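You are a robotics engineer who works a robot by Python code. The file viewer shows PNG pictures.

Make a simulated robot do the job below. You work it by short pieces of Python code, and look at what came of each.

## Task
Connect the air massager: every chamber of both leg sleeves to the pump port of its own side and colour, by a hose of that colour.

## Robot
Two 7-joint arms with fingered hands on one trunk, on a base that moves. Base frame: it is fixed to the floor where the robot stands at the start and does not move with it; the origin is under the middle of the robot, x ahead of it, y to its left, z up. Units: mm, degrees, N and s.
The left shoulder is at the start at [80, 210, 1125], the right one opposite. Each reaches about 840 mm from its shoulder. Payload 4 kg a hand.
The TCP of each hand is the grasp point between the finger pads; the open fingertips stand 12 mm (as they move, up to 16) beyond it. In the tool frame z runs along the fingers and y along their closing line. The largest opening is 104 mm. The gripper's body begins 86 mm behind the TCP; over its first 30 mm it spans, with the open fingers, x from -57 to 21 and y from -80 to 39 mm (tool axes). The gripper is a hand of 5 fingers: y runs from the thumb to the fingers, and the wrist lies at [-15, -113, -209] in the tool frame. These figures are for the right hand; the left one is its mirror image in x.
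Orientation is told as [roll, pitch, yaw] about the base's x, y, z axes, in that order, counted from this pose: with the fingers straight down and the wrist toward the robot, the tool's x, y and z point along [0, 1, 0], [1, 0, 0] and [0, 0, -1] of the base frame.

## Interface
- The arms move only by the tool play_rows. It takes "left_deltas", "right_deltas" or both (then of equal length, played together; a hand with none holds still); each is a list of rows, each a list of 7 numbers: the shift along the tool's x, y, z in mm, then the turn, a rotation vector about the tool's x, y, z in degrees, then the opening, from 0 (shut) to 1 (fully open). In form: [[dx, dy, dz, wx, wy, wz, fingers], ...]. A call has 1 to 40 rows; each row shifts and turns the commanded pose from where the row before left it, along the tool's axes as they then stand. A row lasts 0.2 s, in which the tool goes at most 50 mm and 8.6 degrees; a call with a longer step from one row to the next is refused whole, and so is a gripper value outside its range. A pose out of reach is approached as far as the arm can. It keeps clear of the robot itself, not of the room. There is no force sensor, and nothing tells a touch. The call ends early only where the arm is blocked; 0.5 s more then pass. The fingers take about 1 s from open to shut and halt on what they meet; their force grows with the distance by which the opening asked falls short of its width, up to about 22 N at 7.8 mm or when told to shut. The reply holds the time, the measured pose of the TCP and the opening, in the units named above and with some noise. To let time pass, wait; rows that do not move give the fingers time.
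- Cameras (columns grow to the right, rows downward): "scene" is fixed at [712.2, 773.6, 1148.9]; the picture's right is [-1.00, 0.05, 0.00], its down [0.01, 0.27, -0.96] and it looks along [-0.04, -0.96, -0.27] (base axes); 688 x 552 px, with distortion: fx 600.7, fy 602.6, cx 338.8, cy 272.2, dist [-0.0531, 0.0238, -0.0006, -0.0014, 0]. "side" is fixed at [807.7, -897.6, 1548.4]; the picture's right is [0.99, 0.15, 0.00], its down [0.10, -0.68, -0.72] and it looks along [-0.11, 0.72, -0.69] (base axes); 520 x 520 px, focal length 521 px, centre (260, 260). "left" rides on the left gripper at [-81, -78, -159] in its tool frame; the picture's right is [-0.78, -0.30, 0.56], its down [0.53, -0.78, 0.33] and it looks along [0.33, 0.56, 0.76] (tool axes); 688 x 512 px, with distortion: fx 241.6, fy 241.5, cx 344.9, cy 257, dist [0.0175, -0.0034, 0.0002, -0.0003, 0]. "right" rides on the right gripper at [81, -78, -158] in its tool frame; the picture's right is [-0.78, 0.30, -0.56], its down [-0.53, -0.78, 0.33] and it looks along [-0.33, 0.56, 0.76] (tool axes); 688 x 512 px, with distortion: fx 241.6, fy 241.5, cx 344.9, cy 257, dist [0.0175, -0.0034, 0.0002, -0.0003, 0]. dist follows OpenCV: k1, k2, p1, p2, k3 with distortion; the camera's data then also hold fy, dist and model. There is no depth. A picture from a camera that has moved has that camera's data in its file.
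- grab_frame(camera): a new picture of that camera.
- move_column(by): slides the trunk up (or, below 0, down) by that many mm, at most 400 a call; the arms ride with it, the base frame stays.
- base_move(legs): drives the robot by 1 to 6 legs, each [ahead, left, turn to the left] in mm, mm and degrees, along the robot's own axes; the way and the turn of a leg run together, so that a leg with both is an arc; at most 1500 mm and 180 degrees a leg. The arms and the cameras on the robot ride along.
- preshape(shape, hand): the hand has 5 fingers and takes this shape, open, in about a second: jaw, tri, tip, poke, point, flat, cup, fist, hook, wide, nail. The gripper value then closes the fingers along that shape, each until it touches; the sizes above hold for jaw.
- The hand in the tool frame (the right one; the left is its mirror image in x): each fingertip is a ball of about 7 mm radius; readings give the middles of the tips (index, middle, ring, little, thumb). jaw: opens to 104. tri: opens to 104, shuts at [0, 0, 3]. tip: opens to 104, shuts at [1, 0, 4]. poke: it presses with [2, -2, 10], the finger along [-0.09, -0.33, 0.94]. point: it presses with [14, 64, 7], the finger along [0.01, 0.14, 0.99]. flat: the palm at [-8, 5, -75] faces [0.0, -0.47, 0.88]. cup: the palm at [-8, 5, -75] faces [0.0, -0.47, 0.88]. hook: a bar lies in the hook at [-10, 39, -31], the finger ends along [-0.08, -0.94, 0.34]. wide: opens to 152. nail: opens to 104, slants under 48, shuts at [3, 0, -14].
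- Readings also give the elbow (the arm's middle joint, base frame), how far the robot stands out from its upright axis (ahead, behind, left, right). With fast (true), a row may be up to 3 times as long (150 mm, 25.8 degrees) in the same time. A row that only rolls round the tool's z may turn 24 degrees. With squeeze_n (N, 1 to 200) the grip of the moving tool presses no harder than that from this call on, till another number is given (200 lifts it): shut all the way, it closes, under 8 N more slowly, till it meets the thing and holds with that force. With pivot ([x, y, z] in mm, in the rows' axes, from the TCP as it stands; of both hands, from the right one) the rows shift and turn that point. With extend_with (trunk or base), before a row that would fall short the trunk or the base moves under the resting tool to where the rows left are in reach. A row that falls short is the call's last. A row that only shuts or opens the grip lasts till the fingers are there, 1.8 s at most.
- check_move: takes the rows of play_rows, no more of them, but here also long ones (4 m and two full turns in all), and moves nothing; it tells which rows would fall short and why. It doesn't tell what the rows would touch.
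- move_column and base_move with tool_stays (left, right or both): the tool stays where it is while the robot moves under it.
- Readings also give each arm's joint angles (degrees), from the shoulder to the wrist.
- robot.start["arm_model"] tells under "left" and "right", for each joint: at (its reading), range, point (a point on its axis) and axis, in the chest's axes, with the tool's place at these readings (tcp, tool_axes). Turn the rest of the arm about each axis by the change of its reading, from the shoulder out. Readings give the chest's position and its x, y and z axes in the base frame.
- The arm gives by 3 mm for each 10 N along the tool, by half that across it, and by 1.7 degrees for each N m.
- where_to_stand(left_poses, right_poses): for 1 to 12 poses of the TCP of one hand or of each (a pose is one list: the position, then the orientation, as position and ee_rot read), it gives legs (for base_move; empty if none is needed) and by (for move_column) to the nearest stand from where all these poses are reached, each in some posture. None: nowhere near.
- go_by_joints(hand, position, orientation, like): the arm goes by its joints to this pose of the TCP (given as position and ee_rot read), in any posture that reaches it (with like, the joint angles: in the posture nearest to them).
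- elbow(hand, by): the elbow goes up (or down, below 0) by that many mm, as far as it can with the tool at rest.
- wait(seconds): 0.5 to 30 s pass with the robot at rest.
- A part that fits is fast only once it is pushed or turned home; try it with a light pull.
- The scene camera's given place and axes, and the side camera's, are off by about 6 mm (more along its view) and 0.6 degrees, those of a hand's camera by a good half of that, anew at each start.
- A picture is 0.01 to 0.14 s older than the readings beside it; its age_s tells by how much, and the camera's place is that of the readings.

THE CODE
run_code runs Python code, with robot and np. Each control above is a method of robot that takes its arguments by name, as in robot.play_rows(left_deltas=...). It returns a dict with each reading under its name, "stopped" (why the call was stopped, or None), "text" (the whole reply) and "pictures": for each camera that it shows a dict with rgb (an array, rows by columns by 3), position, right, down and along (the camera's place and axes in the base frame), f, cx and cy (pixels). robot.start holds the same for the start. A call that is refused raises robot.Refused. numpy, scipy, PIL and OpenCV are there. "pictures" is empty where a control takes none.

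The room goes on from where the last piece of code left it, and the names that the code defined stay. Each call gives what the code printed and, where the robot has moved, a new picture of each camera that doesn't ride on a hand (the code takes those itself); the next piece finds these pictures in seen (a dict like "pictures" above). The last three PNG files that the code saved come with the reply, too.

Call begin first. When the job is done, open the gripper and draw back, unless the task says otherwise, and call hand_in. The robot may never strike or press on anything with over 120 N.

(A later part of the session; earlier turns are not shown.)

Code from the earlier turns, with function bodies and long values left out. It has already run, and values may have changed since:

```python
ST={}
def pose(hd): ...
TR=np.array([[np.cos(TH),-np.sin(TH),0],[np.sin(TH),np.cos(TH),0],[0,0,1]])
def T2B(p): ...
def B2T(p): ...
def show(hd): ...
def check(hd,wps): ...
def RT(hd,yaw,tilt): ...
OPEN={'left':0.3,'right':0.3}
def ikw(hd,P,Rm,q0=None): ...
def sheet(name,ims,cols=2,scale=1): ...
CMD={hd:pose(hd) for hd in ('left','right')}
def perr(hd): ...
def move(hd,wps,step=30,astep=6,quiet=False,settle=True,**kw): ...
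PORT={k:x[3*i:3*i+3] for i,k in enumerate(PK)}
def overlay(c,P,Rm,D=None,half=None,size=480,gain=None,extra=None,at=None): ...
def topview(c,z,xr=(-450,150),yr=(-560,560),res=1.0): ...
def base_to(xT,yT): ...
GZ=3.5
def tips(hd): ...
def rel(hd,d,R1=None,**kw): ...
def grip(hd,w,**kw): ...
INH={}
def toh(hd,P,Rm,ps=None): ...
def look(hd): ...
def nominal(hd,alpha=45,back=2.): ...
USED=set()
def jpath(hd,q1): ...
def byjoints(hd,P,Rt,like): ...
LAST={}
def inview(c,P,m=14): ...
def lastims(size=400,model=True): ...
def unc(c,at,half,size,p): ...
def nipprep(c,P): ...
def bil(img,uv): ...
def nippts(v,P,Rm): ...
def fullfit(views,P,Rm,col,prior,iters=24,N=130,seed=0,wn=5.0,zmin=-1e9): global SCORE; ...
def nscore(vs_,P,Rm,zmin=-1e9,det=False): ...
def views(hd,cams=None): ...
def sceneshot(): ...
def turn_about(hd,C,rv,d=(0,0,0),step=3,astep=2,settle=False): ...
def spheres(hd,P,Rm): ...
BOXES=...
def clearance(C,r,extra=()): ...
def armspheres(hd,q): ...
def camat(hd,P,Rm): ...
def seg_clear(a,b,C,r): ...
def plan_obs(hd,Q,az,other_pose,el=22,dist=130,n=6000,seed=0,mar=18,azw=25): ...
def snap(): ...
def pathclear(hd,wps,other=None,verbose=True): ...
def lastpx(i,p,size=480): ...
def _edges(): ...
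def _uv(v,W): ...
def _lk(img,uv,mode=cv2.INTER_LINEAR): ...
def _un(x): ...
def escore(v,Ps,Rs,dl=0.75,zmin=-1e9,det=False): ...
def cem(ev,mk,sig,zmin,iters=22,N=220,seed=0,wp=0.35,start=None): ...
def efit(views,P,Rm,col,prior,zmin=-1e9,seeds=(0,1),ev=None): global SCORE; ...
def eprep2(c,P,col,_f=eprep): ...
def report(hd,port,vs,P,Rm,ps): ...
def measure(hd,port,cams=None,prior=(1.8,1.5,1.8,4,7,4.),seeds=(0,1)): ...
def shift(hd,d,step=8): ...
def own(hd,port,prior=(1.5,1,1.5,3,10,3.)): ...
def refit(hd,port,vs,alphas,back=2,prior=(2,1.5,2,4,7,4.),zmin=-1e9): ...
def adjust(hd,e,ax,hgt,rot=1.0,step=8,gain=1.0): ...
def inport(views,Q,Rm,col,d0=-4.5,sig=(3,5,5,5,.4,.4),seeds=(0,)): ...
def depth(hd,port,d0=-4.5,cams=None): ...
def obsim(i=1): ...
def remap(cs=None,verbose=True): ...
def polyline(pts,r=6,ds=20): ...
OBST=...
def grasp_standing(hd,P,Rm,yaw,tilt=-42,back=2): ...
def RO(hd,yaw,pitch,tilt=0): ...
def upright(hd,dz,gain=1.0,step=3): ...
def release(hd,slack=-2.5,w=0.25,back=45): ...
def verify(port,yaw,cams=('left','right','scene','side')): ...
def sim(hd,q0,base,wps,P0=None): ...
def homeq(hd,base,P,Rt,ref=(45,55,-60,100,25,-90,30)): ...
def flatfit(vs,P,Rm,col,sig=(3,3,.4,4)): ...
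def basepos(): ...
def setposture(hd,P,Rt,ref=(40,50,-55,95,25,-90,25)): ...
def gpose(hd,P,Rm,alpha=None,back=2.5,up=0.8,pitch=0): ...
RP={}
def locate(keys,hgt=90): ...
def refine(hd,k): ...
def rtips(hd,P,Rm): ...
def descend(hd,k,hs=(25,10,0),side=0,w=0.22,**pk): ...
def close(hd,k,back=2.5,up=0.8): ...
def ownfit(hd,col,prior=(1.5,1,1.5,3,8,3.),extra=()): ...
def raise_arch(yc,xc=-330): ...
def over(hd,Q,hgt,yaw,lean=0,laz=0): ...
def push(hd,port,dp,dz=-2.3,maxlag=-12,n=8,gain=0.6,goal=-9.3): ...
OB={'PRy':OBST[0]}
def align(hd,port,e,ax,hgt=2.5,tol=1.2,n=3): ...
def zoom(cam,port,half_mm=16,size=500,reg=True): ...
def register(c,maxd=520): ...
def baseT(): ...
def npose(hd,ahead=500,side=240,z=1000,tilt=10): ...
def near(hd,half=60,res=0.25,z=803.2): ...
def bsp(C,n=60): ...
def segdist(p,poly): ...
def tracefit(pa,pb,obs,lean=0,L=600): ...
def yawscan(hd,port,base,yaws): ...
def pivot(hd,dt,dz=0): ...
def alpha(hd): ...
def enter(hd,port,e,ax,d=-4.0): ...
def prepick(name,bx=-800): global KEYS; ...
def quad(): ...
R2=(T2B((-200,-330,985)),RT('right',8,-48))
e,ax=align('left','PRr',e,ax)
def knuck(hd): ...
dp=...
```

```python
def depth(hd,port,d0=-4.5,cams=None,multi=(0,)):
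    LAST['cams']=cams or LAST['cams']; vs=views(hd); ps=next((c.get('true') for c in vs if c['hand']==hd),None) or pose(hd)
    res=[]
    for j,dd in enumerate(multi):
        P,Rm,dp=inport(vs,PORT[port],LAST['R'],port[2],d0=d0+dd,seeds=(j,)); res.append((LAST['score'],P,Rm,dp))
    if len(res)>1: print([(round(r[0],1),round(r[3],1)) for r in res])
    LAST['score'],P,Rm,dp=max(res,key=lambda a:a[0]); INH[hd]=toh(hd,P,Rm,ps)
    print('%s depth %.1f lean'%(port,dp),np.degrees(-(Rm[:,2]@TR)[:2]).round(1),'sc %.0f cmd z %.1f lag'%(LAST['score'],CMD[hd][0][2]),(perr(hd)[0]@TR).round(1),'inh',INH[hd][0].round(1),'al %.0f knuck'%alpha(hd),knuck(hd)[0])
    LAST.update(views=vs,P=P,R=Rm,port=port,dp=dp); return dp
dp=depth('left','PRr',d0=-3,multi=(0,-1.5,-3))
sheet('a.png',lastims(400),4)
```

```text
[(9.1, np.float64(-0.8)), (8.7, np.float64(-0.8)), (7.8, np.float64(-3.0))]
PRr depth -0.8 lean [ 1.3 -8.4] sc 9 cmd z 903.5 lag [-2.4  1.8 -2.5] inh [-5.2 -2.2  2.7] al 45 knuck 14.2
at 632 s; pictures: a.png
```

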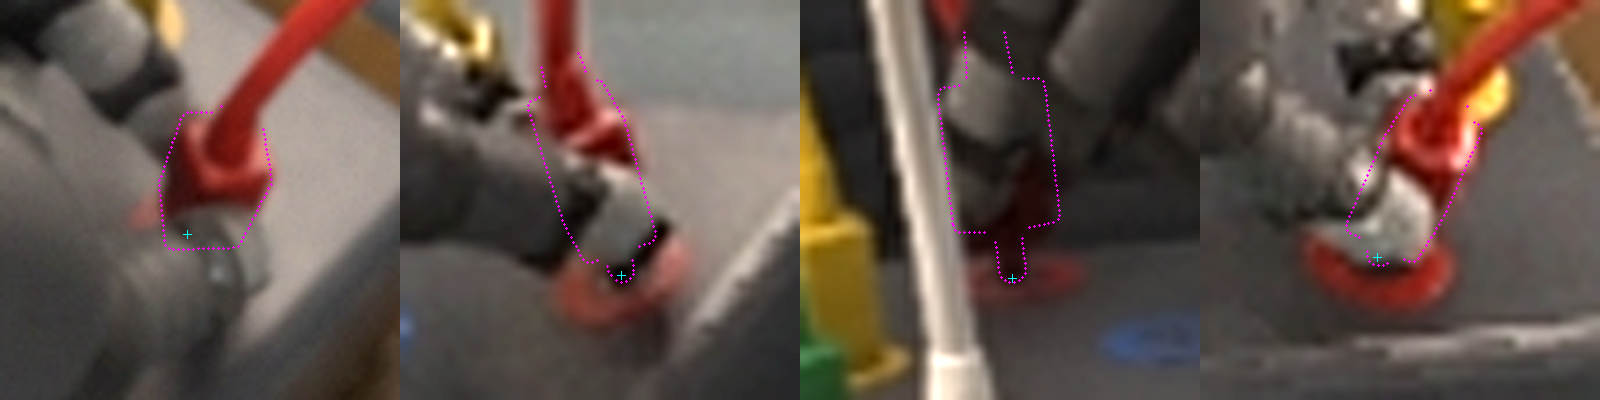

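```python
LAST['dp']=-2.5; INH['left']=(np.array([-2.5,-1.5,3.5]),INH['left'][1])
upright('left',-1.5,0.65)
dp=depth('left','PRr',d0=-3.5,multi=(0,-1.5))
sheet('a.png',lastims(400)+[zoom('scene','PRr',size=400),zoom('right','PRr',size=400),zoom('side','PRr',size=400)],4)
```

```text
[(12.3, np.float64(-3.3)), (12.0, np.float64(-3.3))]
PRr depth -3.3 lean [ 0.4 -2.1] sc 12 cmd z 901.8 lag [-2.6  2.7 -2.6] inh [-3.5 -1.2  2.5] al 45 knuck 7.6
at 633 s; pictures: scene, side, a.png
```

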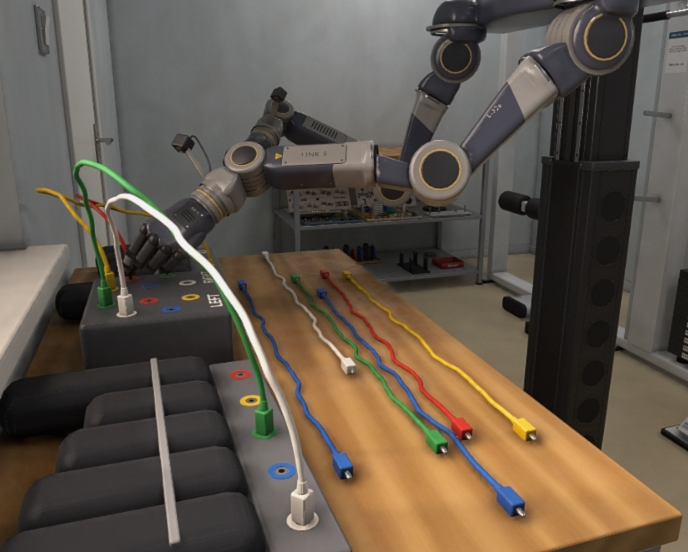

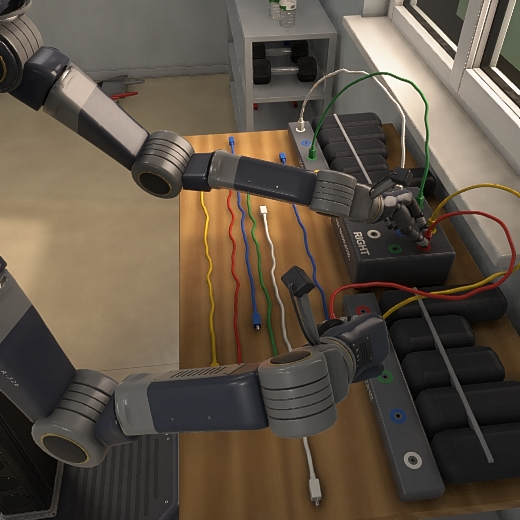

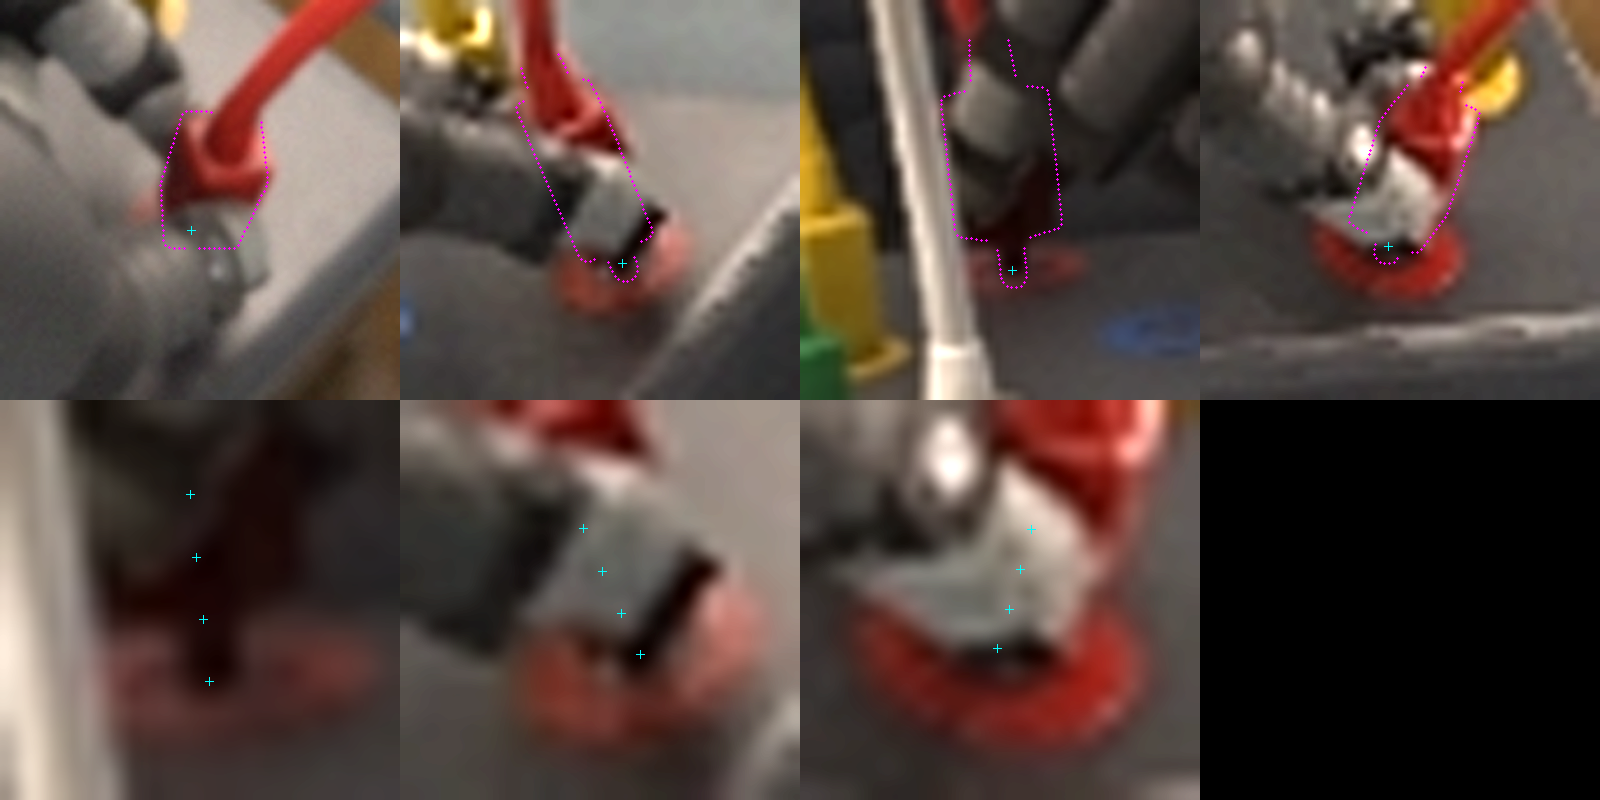

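```python
dp=push('left','PRr',dp,n=1,dz=-2)
pivot('left',5,dz=-0.5); dp=depth('left','PRr',d0=dp-0.7)
dp=push('left','PRr',dp,n=5,dz=-2,gain=0.5)
sheet('a.png',lastims(400)+[zoom('scene','PRr',size=400),zoom('right','PRr',size=400),zoom('side','PRr',size=400)]+ownfit('right','r'),4)
```

```text
PRr depth -4.6 lean [ 0.5 -0.4] sc 9 cmd z 899.8 lag [-2.2  2.1 -5.9] inh [-1.4 -1.4  5.2] al 45 knuck 7.6
PRr depth -4.7 lean [ 2.2 -3. ] sc 8 cmd z 899.5 lag [-3.3  3.5 -4.9] inh [-3.5 -1.8  3. ] al 47 knuck 12.2
PRr depth -4.7 lean [1.2 0.3] sc 8 cmd z 897.4 lag [-1.8  2.5 -6.9] inh [-3.9 -1.4  5.3] al 48 knuck 9.9
PRr depth -4.6 lean [ 1.2 -3.9] sc 8 cmd z 895.3 lag [-4.   3.5 -8.8] inh [-2.6 -3.5  4.2] al 45 knuck 9.2
PRr depth -11.1 lean [1.2 2.6] sc 7 cmd z 893.2 lag [-2.8  2.8 -6.5] inh [-1.7 -1.5  5.5] al 47 knuck 2.4
right inh [-5.7  0.3  5.7] al 41 side 11 lean [-11.  -1.] sc -3 w 15.9
at 638 s; pictures: scene, side, a.png
```

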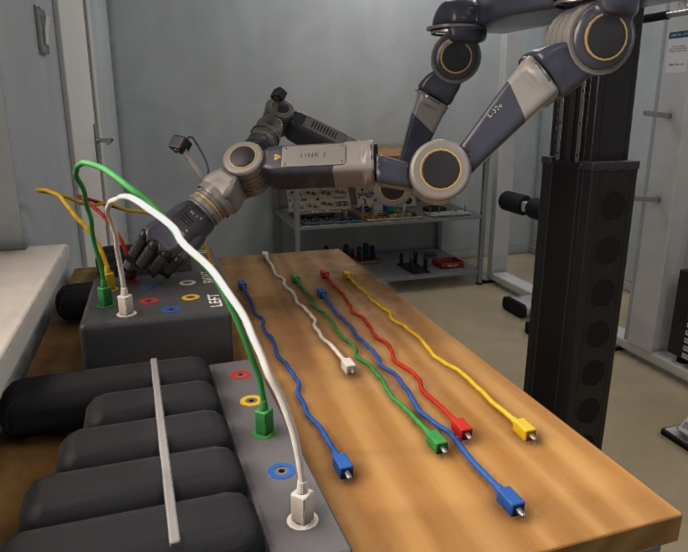

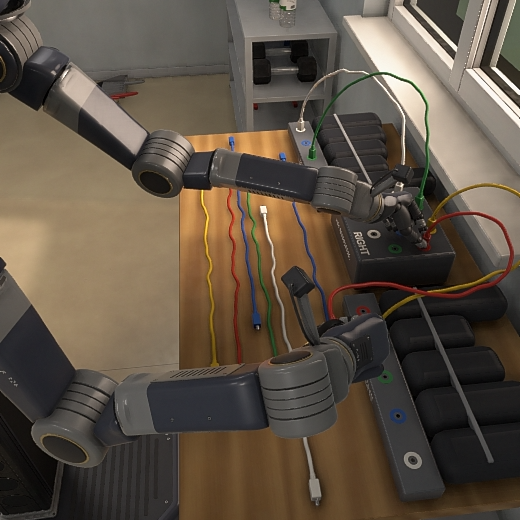

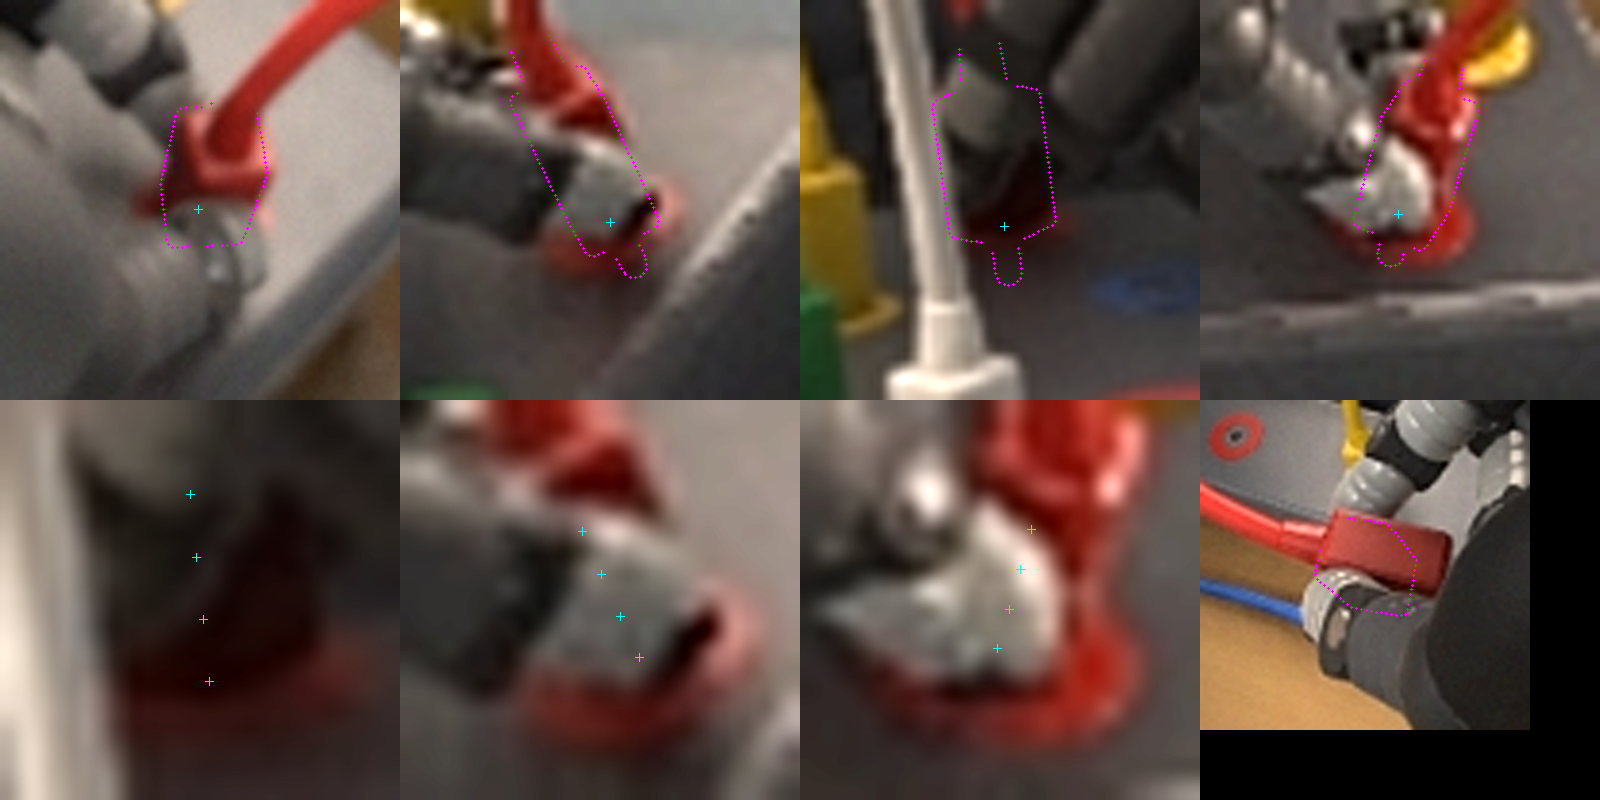

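```python
upright('left',-1,0)
release('left'); USED.add('PRr')
ims=verify('PRr',60,('left','right','side'))
wl=[(CMD['left'][0]+TR@np.array([-110,50,40]),None),(T2B((-200,60,1000)),RT('left',10,-10))]
pathclear('left',wl); move('left',wl,step=35,astep=7,quiet=True)
print(ST['right_width'],ST['right_fingertips'])
c=look('right')
sheet('a.png',ims+[overlay(c,None,None,at=pose('right')[0],size=330),overlay(look('left'),None,None,at=pose('right')[0],size=330)],5)
```

```text
PRr depth -10.1 lean [1.3 3.3] sc 13
 clearance (45, 0, array([-29., -46., 944.])) joint margin 19 q2min 26 q end [ 19.  34. -18. 103.  13. -96.  18.]
13.2 [[1.9, 12.9, 4.0], [-8.1, -1.7, -58.8], [-24.5, -3.9, -66.2], [-37.0, -4.9, -70.4], [-0.2, -10.7, 1.3]]
at 648 s; pictures: scene, side, a.png
```

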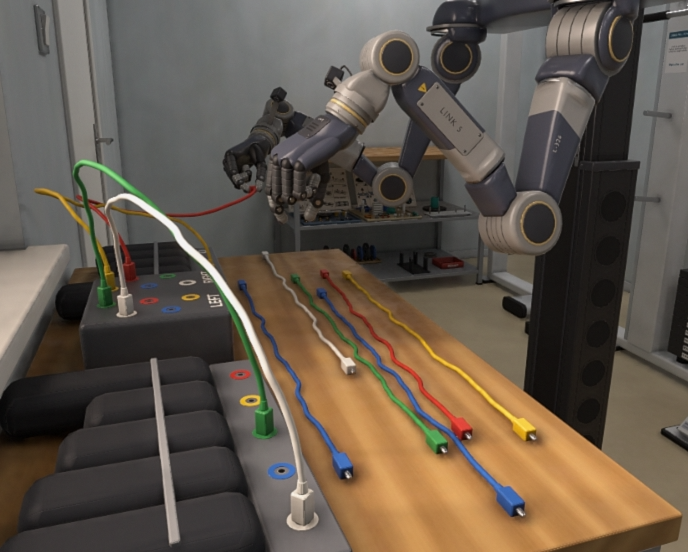

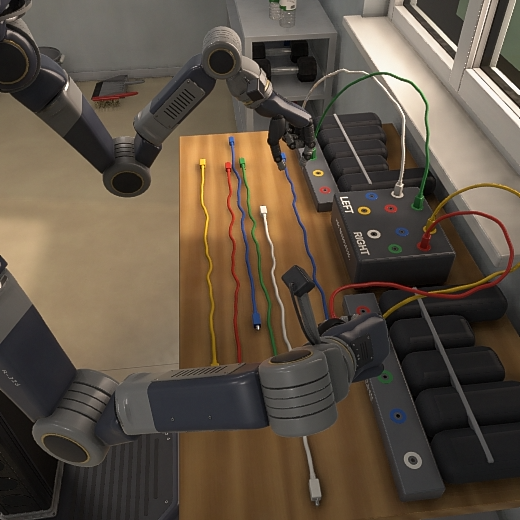

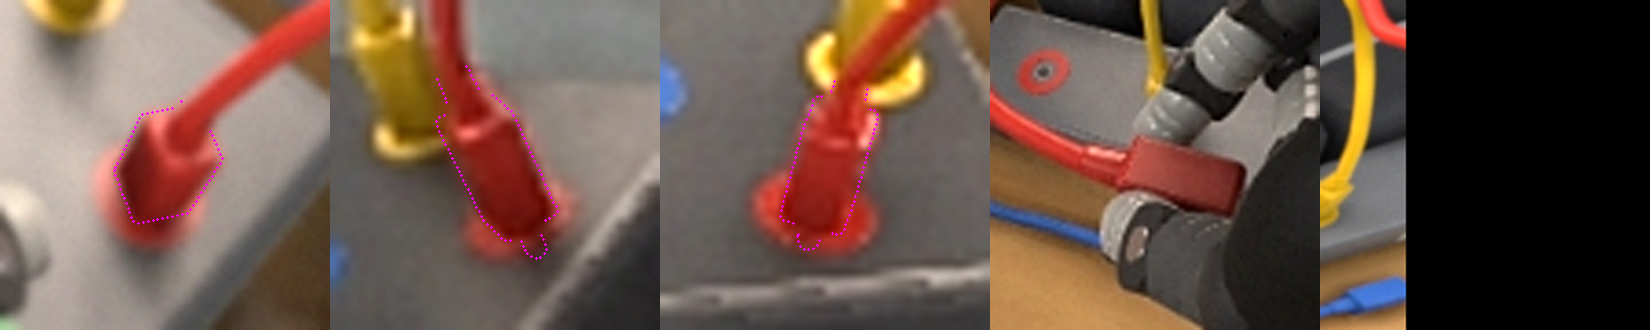

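```python
OB['PRr']=polyline([(33,-84,890),(33,-84,930),(70,-110,990)],r=8)
OBST[:]=list(OB.values())
w=[(T2B((-205,-375,900)),RT('right',-5,-35)),(T2B((-198,-395,835)),RT('right',-12,-25))]
pathclear('right',w)
move('right',w,step=12,astep=3)
c=look('right'); print(ST['right_width'])
sheet('a.png',[c['rgb'],overlay(c,None,None,at=pose('right')[0],size=512)],2)
```

```text
 clearance (16, 0, array([-198., -395.,  835.])) joint margin 27 q2min 14 q end [ 27.  14.  -9.  88.  27. -65.   1.]
right T [-196.35 -394.18  834.3 ] rpy [24.9 -0.2  2.7] w 13.2 q [ 26.  13.  -8.  88.  27. -65.   1.] elb [-611. -391.  942.]
  err [-1.38 -1.21  0.7 ] [0.09 0.2  0.  ]
13.2
at 652 s; pictures: scene, side, a.png
```

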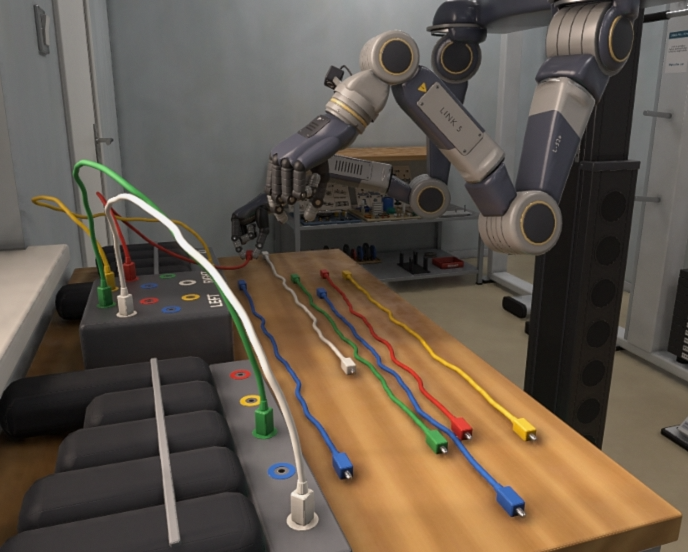

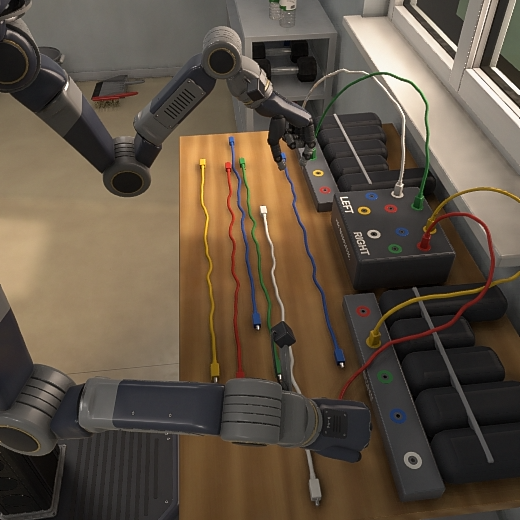

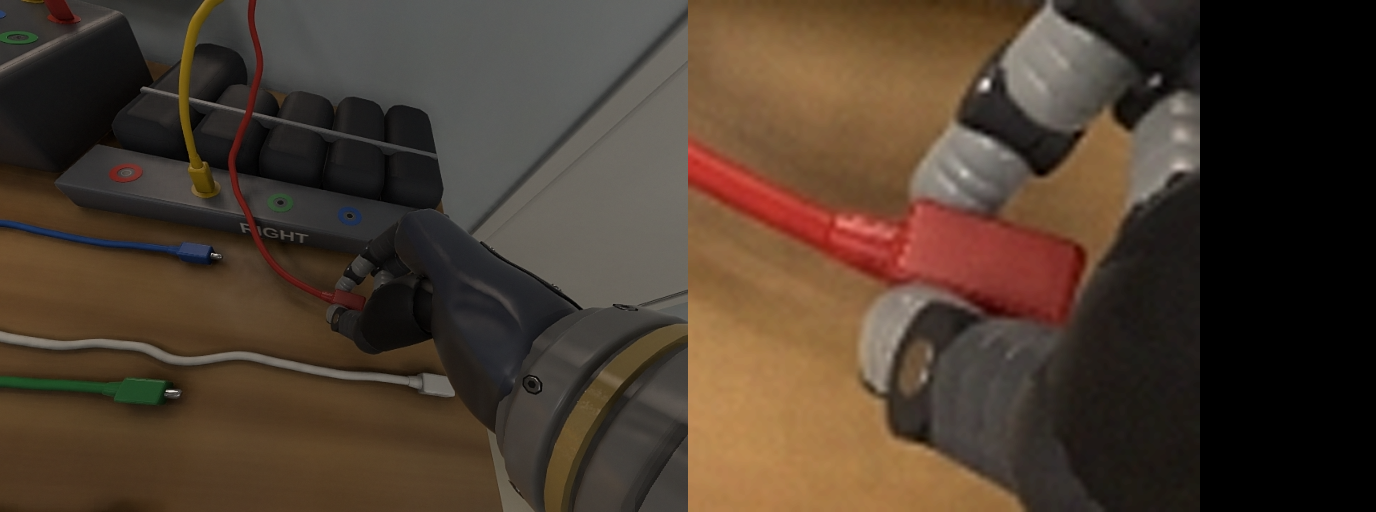

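```python
move('right',[(T2B((-195,-400,818)),RT('right',-25,-18))],step=6,astep=3,quiet=True)
shift('right',T2B((-195,-400,811.5))-pose('right')[0],step=4)
show('right'); print(B2T(tips('right')[[0,4]]),knuck('right'))
im=[overlay(look('right'),None,None,at=pose('right')[0],size=400)]
grip('right',0.14); grip('right',0.2)
im+=[overlay(look('right'),None,None,at=pose('right')[0],size=400)]
sheet('a.png',im,2)
```

```text
right T [-193.35 -400.86  812.3 ] rpy [ 18.1  -0.1 -10.2] w 13.7 q [ 20.  11. -10.  89.   7. -59.  21.] elb [-624. -380.  938.]
[[-180.85 -404.58  810.1 ]
 [-202.96 -396.16  810.98]] (np.float64(18.1), 4)
at 657 s; pictures: scene, side, a.png
```

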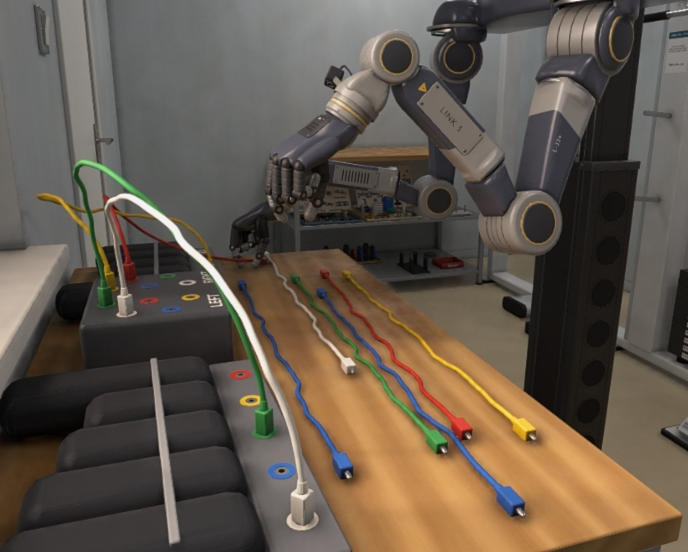

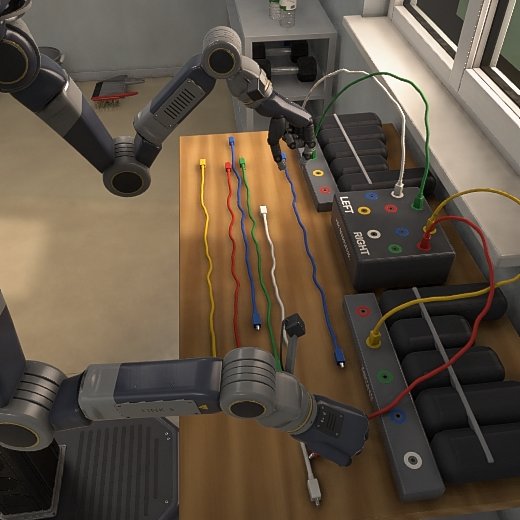

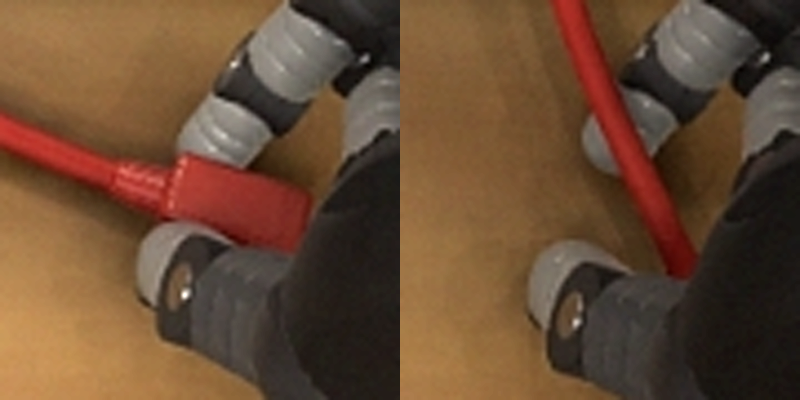

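```python
grip('right',0.4)
move('right',[(CMD['right'][0]+[0,0,30],None),(T2B((-215,-420,930)),RT('right',-25,5))],step=12,astep=4,quiet=True)
c=look('right')
sheet('a.png',[c['rgb'],topview(c,805,xr=(-350,-50),yr=(-560,-250),res=0.6)],2)
```

```text
at 660 s; pictures: scene, side, a.png
```

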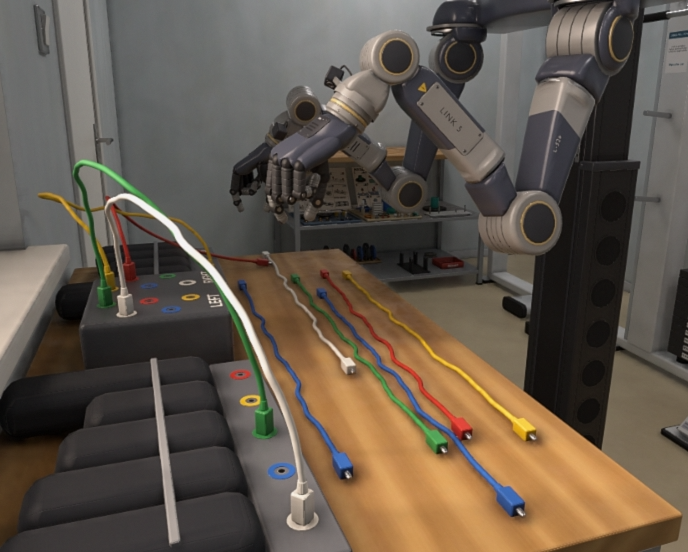

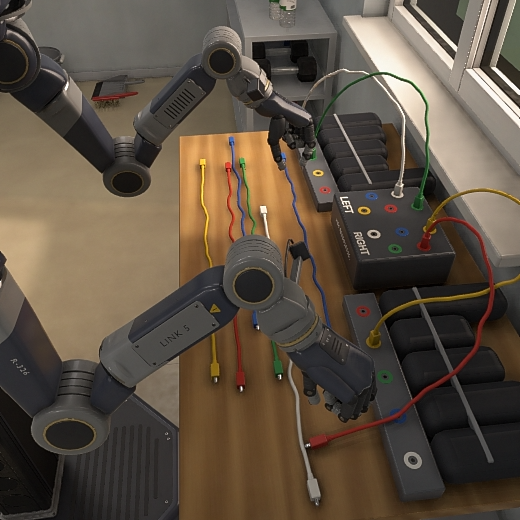

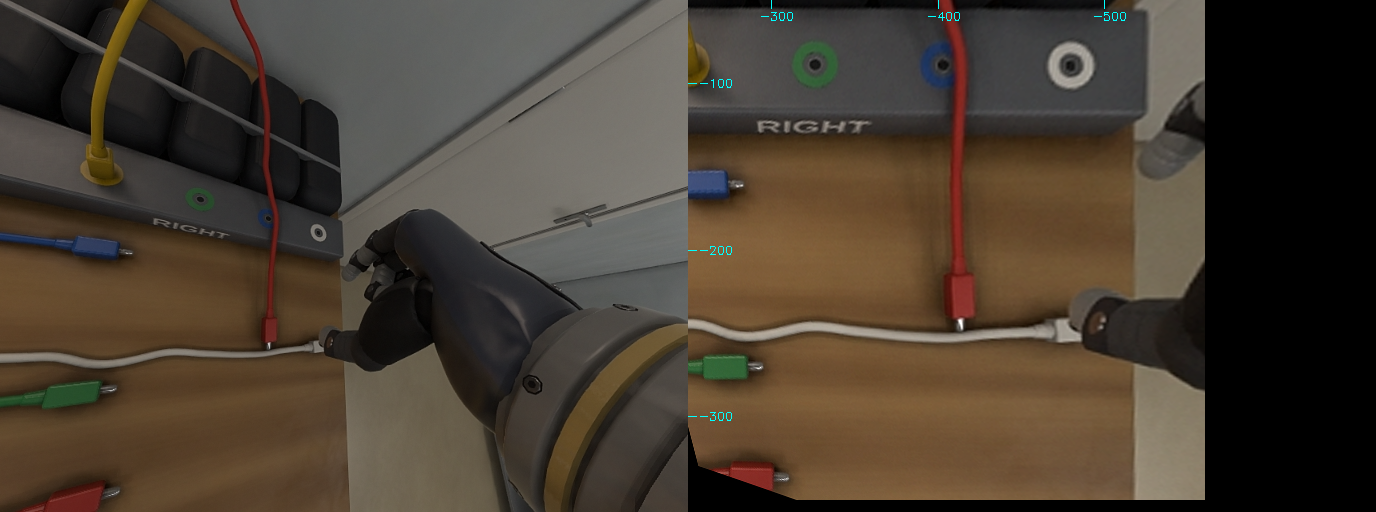

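```python
n=TR@np.array([-1.,0,0]); y_=TR@np.array([0,-1.,0]); R0_=np.stack([np.cross(y_,n),y_,n],1)
vs=[register(look('right')),look('side')]
P,Rm=efit(vs,T2B((-227,-412,809)),R0_,'r',(3,4,4,8,8,10),seeds=(0,1))
print(B2T(P),Rm[:,2]@TR,Rm[:,1]@TR,LAST['score'])
RP['right']=(P,Rm)
sheet('a.png',[overlay(c,P,Rm,size=400) for c in vs],2)
OB['PRy']=polyline([(61,-38,890),(63,-40,930),(110,-70,990),(180,-140,1020),(171,-217,1009),(60,-262,975),(-50,-260,925),(-100,-253,865),(-103,-253,835)],r=10); OBST[:]=list(OB.values())
ex=[(T2B(o[0]),o[1]) for o in OBST]
for by in (-160,-60,40):
  off=T2B((-737,by,0))-T2B(baseT())
  for al in (0,10,20,30):
    Pg,Rt=gpose('right',P,Rm,alpha=al or 0.01); C,r=spheres('right',Pg,Rt); d=clearance(C[2:],r[2:],ex)
    q,e_,m,el=ikw('right',Pg-off,Rt,ST['right_joint angles'])
    print(by,al,'clear %.0f (%d)'%(d.min(),d.argmin()+2),'err %.1f margin %.0f'%(e_,m),q.round())
```

```text
[-228.25 -409.82  808.26] [-0.98 -0.11 -0.18] [ 0.11 -0.99  0.02] 10.375032626405288
-160 0 clear 26 (3) err 0.0 margin 19 [-17.  26.  13.  73. -43. -96.  84.]
-160 10 clear 25 (3) err 0.0 margin 16 [-22.  34.  23.  63. -51. -99.  77.]
-160 20 clear 23 (3) err 0.0 margin 14 [ -21.   42.   28.   50.  -58. -101.   74.]
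-160 30 clear 15 (13) err 0.0 margin 10 [ -14.   50.   22.   33.  -56. -105.   75.]
-60 0 clear 26 (3) err 0.0 margin 26 [  1.  25.   6.  74. -38. -89.  74.]
-60 10 clear 25 (3) err 0.0 margin 22 [ -4.  32.  15.  64. -46. -93.  69.]
-60 20 clear 23 (3) err 0.0 margin 19 [ -5.  40.  20.  52. -53. -96.  66.]
-60 30 clear 15 (13) err 0.0 margin 16 [ -2.  48.  16.  35. -55. -99.  66.]
40 0 clear 26 (3) err 0.0 margin 34 [ 17.  28.   4.  69. -35. -81.  64.]
40 10 clear 25 (3) err 0.0 margin 30 [ 13.  35.   8.  59. -42. -85.  61.]
40 20 clear 23 (3) err 0.0 margin 26 [ 12.  43.  10.  46. -48. -89.  60.]
40 30 clear 15 (13) err 0.0 margin 23 [ 13.  51.   4.  28. -48. -92.  62.]
at 660 s; pictures: a.png
```

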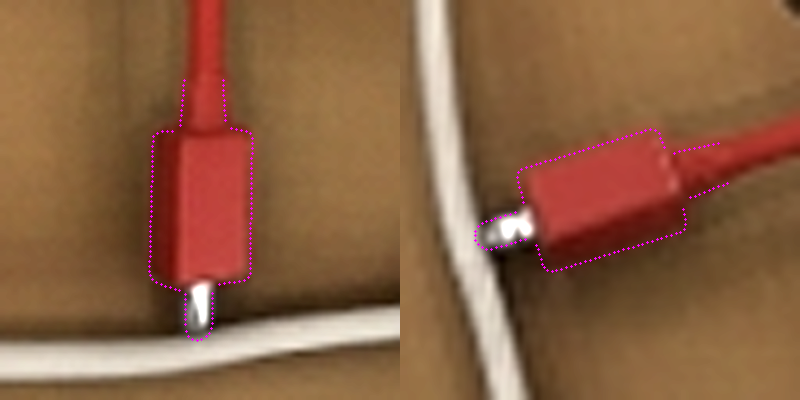

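```python
print(BOXES)
def gp2(hd,P,Rm,yaw,tilt,back=2.5,up=0.8):
    Rt=RT(hd,yaw,tilt); G=P-back*Rm[:,2]+np.array([0,0,up]); return G-GZ*Rt[:,2],Rt
for by in (-160,-60):
  off=T2B((-737,by,0))-T2B(baseT())
  for yw in (-84,-76):
   for al in (30,35,40):
    Pg,Rt=gp2('right',P,Rm,yw,al); C,r=spheres('right',Pg,Rt); d=clearance(C[2:],r[2:]); dh=(np.linalg.norm(C[:,None]-ex[0][0][None],axis=2)-r[:,None]-10).min(1)
    q,e_,m,el=ikw('right',Pg-off,Rt,ST['right_joint angles'])
    print(by,yw,al,'box %.0f (%d) hose %.0f (%d)'%(d.min(),d.argmin()+2,dh.min(),dh.argmin()),'err %.1f margin %.0f'%(e_,m),q.round(),B2T(C[13]).round())
```

```text
[((-435, -530, 700), (230, 530, 806)), ((-85, -112, 800), (95, 110, 886)), ((-132, -505, 800), (-78, -148, 830)), ((-135, 150, 800), (-72, 510, 831)), ((-78, -500, 800), (200, -140, 875)), ((-78, 145, 800), (200, 505, 875)), ((150, -330, 880), (400, 900, 960)), ((225, -900, 0), (400, 900, 2000))]
-160 -84 30 box 15 (13) hose 22 (13) err 0.0 margin 10 [ -14.   50.   21.   32.  -56. -105.   75.] [ -79. -312.  914.]
-160 -84 35 box 1 (13) hose 20 (13) err 0.0 margin 9 [ -10.   55.   10.   20.  -46. -106.   78.] [ -71. -311.  900.]
-160 -84 40 box -14 (13) hose 22 (13) err 30.7 margin 0 [  -8.   66.   -7.    2.  -29. -102.   83.] [ -63. -310.  885.]
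-160 -76 30 box 18 (13) hose 11 (13) err 0.0 margin 13 [ -17.   46.   22.   40.  -58. -102.   68.] [ -94. -292.  914.]
-160 -76 35 box 2 (13) hose 2 (13) err 0.0 margin 11 [ -14.   50.   15.   30.  -54. -104.   70.] [ -86. -290.  900.]
-160 -76 40 box -14 (13) hose -0 (13) err 0.0 margin 10 [ -10.   56.    3.   17.  -43. -105.   73.] [ -79. -288.  885.]
-60 -84 30 box 15 (13) hose 22 (13) err 0.0 margin 16 [ -2.  48.  16.  35. -55. -99.  67.] [ -79. -312.  914.]
-60 -84 35 box 1 (13) hose 20 (13) err 0.0 margin 14 [   1.   53.    9.   24.  -50. -101.   69.] [ -71. -311.  900.]
-60 -84 40 box -14 (13) hose 22 (13) err 0.0 margin 4 [  3.  62.  -5.   6. -37. -99.  74.] [ -63. -310.  885.]
-60 -76 30 box 18 (13) hose 11 (13) err 0.0 margin 18 [ -4.  43.  15.  43. -55. -97.  59.] [ -94. -292.  914.]
-60 -76 35 box 2 (13) hose 2 (13) err 0.0 margin 17 [ -2.  47.  11.  34. -54. -98.  61.] [ -86. -290.  900.]
-60 -76 40 box -14 (13) hose -0 (13) err 0.0 margin 15 [   1.   52.    4.   23.  -50. -100.   63.] [ -79. -288.  885.]
at 660 s; pictures: none, as the robot has not moved
```

```python
move('left',[npose('left',ahead=480)],step=35,astep=7,quiet=True)
rel('right',TR@np.array([-30,-20,0]))
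base_to(-737,-90)
OPEN['right']=0.24
Pg,Rt=gp2('right',*RP['right'],-84,31)
w=[(T2B((-250,-420,900)),RT('right',-70,12)),(Pg+[0,0,30],Rt)]
pathclear('right',w)
move('right',w,step=20,astep=5)
vs=[look('right'),look('side')]
P,Rm=efit([register(vs[0])],*RP['right'],'r',(1,2,2,2,2,3),seeds=(0,1)); print(B2T(P),Rm[:,2]@TR,LAST['score'])
P1,R1=efit(vs[:1],*RP['right'],'r',(1,2.5,2.5,2,2,3),seeds=(0,1)); print(B2T(P1),R1[:,2]@TR,LAST['score'])
sheet('a.png',[overlay(vs[0],P1,R1,size=400,half=60),vs[0]['rgb']],2)
```

```text
left T [-256.97   78.58  999.9 ] rpy [10.   0.1 14.7] w 25.5 q [  23.   30.  -28.  115.    2. -105.    3.] elb [-546.  115.  968.]
  err [-3.31  2.35  0.1 ] [ 0.03 -0.1   0.  ]
base [-732.15  -86.23    0.  ] 15.8 chest z 1237.4
 clearance (23, 0, array([-224., -409.,  842.])) joint margin 3 q2min 20 q end [   5.   48.  -12.   40.  -32. -111.   70.]
right T [-224.87 -408.3   842.6 ] rpy [-31.1   0.  -69.4] w 26.8 q [   4.   48.  -11.   41.  -33. -112.   70.] elb [-442. -309. 1021.]
  err [ 1.1 -0.8 -0.1] [ 0.04 -0.09  0.1 ]
[-227.97 -410.28  808.  ] [-0.98 -0.1  -0.18] 3.4182548734920366
[-227.66 -411.77  808.22] [-0.98 -0.1  -0.18] 3.374339098294193
at 669 s; pictures: scene, side, a.png
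```

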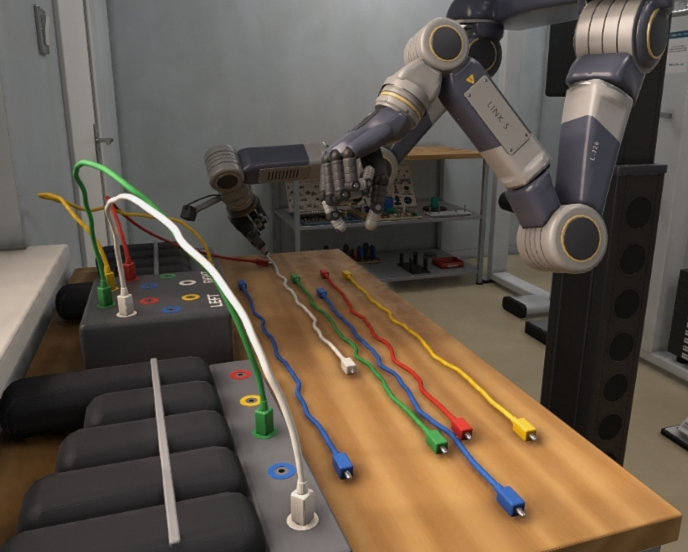

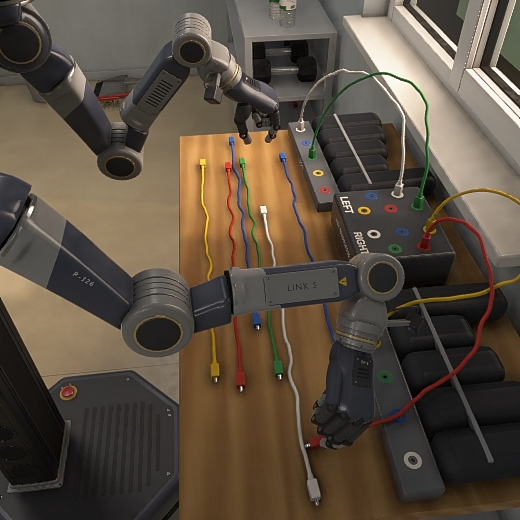

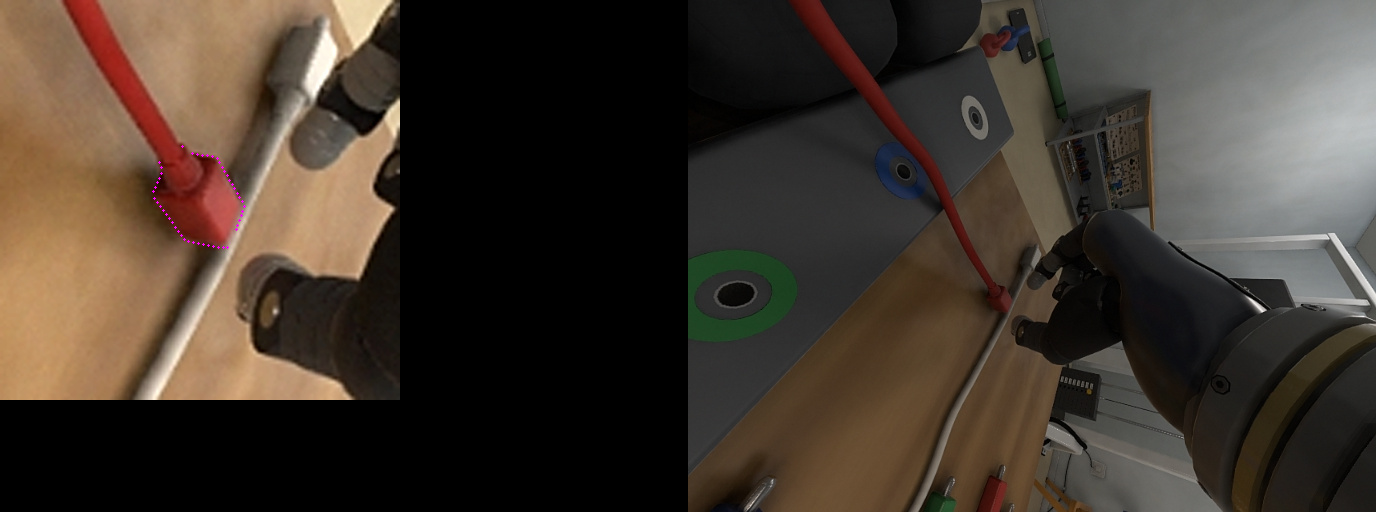

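```python
RP['right']=(P1,R1)
for hgt in (12,3,0):
    Pg,Rt=gp2('right',*RP['right'],-84,31,back=2,up=0.3)
    shift('right',Pg+[0,0,hgt]-pose('right')[0],step=8)
    c=look('right'); P1,R1=efit([c],*RP['right'],'r',(1,1.3,1.3,1,1,2),seeds=(0,)); RP['right']=(P1,R1)
    print(B2T(P1),rtips('right',P1,R1).round(1).tolist(),'%.0f'%LAST['score'],perr('right')[0])
LAST['right']=(P1,R1)
sheet('a.png',[overlay(c,P1,R1,size=400,half=45,extra=list(tips('right')[[0,4]])),overlay(look('side'),P1,R1,size=400)],2)
```

```text
[-229.29 -411.77  808.91] [[-8.9, 19.4, 10.4], [-8.7, -18.4, 13.1]] 3 [-2.19 -0.73  1.18]
[-228.71 -412.08  807.95] [[-1.4, 15.3, 4.3], [-1.4, -22.5, 7.0]] 3 [-0.26 -2.48  1.27]
[-228.64 -412.09  807.82] [[-1.8, 19.2, 0.6], [-1.9, -18.6, 3.3]] 3 [-0.31 -1.17  1.23]
at 671 s; pictures: scene, side, a.png
```

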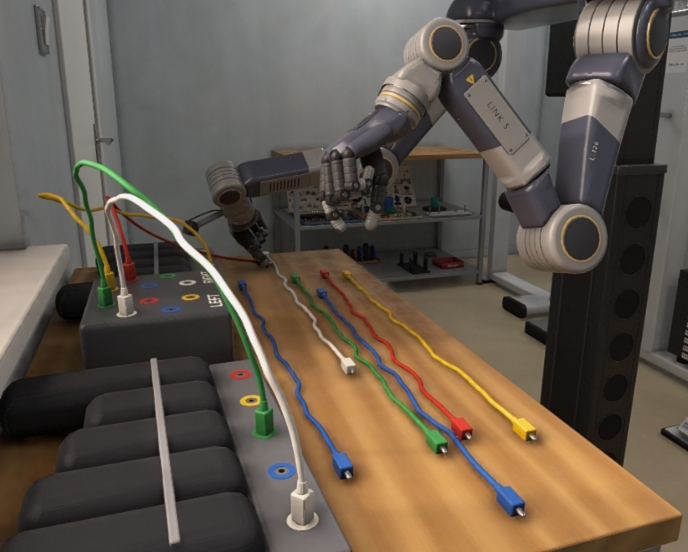

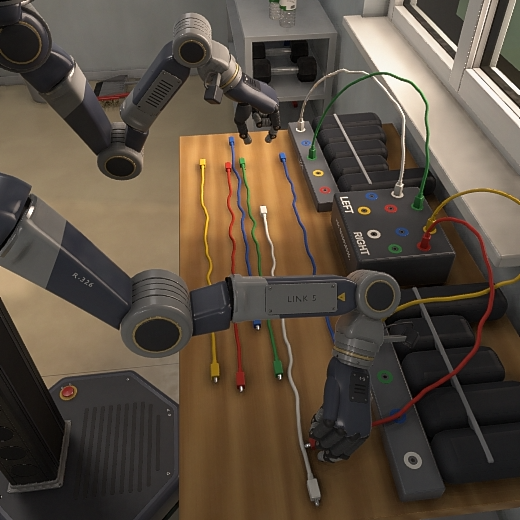

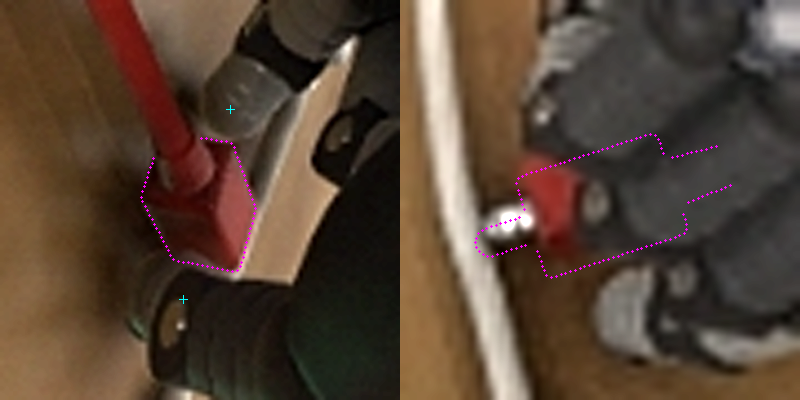

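```python
shift('right',(0,0,-1.6),step=3)
grip('right',0.0); shift('right',(0,0,12),step=6); INH['right']=nominal('right',41,2)
print(ST['right_width'],ST['right_fingertips'][0],ST['right_fingertips'][4])
ims=ownfit('right','r',extra=('side',))
sheet('a.png',ims,2)
```

```text
8.3 [1.6, 11.1, 4.5] [-0.8, -13.3, 3.2]
right inh [ 1.  -2.4  3.6] al 44 side 1 lean [75.  7.] sc 4 w 8.3
at 674 s; pictures: scene, side, a.png
```

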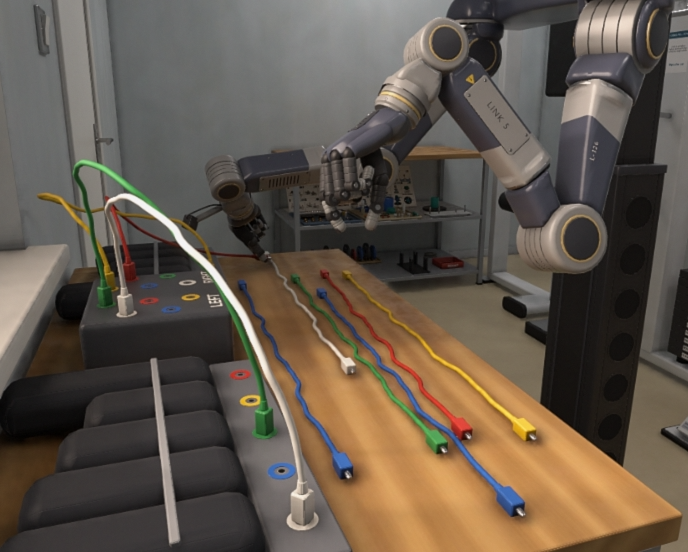

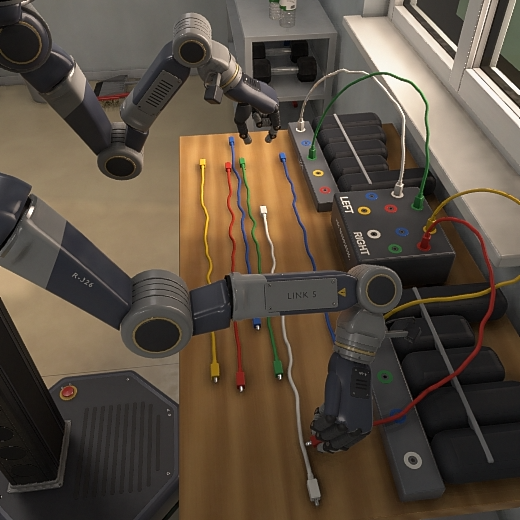

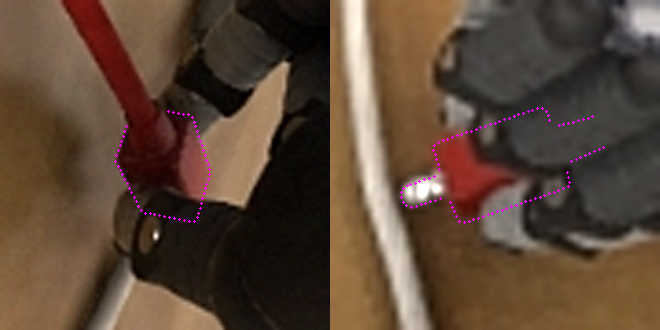

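```python
w=[(T2B((-235,-400,900)),RT('right',-75,20)),(T2B((-215,-300,960)),RT('right',-68,8))]
pathclear('right',w); print(check('right',w))
move('right',w,step=15,astep=3)
ims=ownfit('right','r')
sheet('a.png',ims+[look('right')['rgb']],2)
```

```text
clearance (23, 0, array([-228., -411.,  842.])) joint margin 0 q2min 38 q end [  -9.   40.   -7.   82.  -38. -115.   61.]
every row is in reach
right fingertips at the last pose, as now bent (base frame): [[826.0, -406.0, 956.0], [816.0, -396.0, 1016.0], [802.0, -401.0, 1025.0], [793.0, -407.0, 1033.0], [811.0, -387.0, 957.0]]
right T [-214.14 -298.84  959.1 ] rpy [ -8.    0.3 -53.5] w 7.4 q [ -16.   40.    4.   83.  -46. -116.   57.] elb [-483. -241.  996.]
  err [-0.54 -1.34  0.9 ] [-0.24 -0.18  0.2 ]
right inh [ 0.9 -1.2  3. ] al 39 side 1 lean [52. 19.] sc 4 w 7.4
at 680 s; pictures: scene, side, a.png
```

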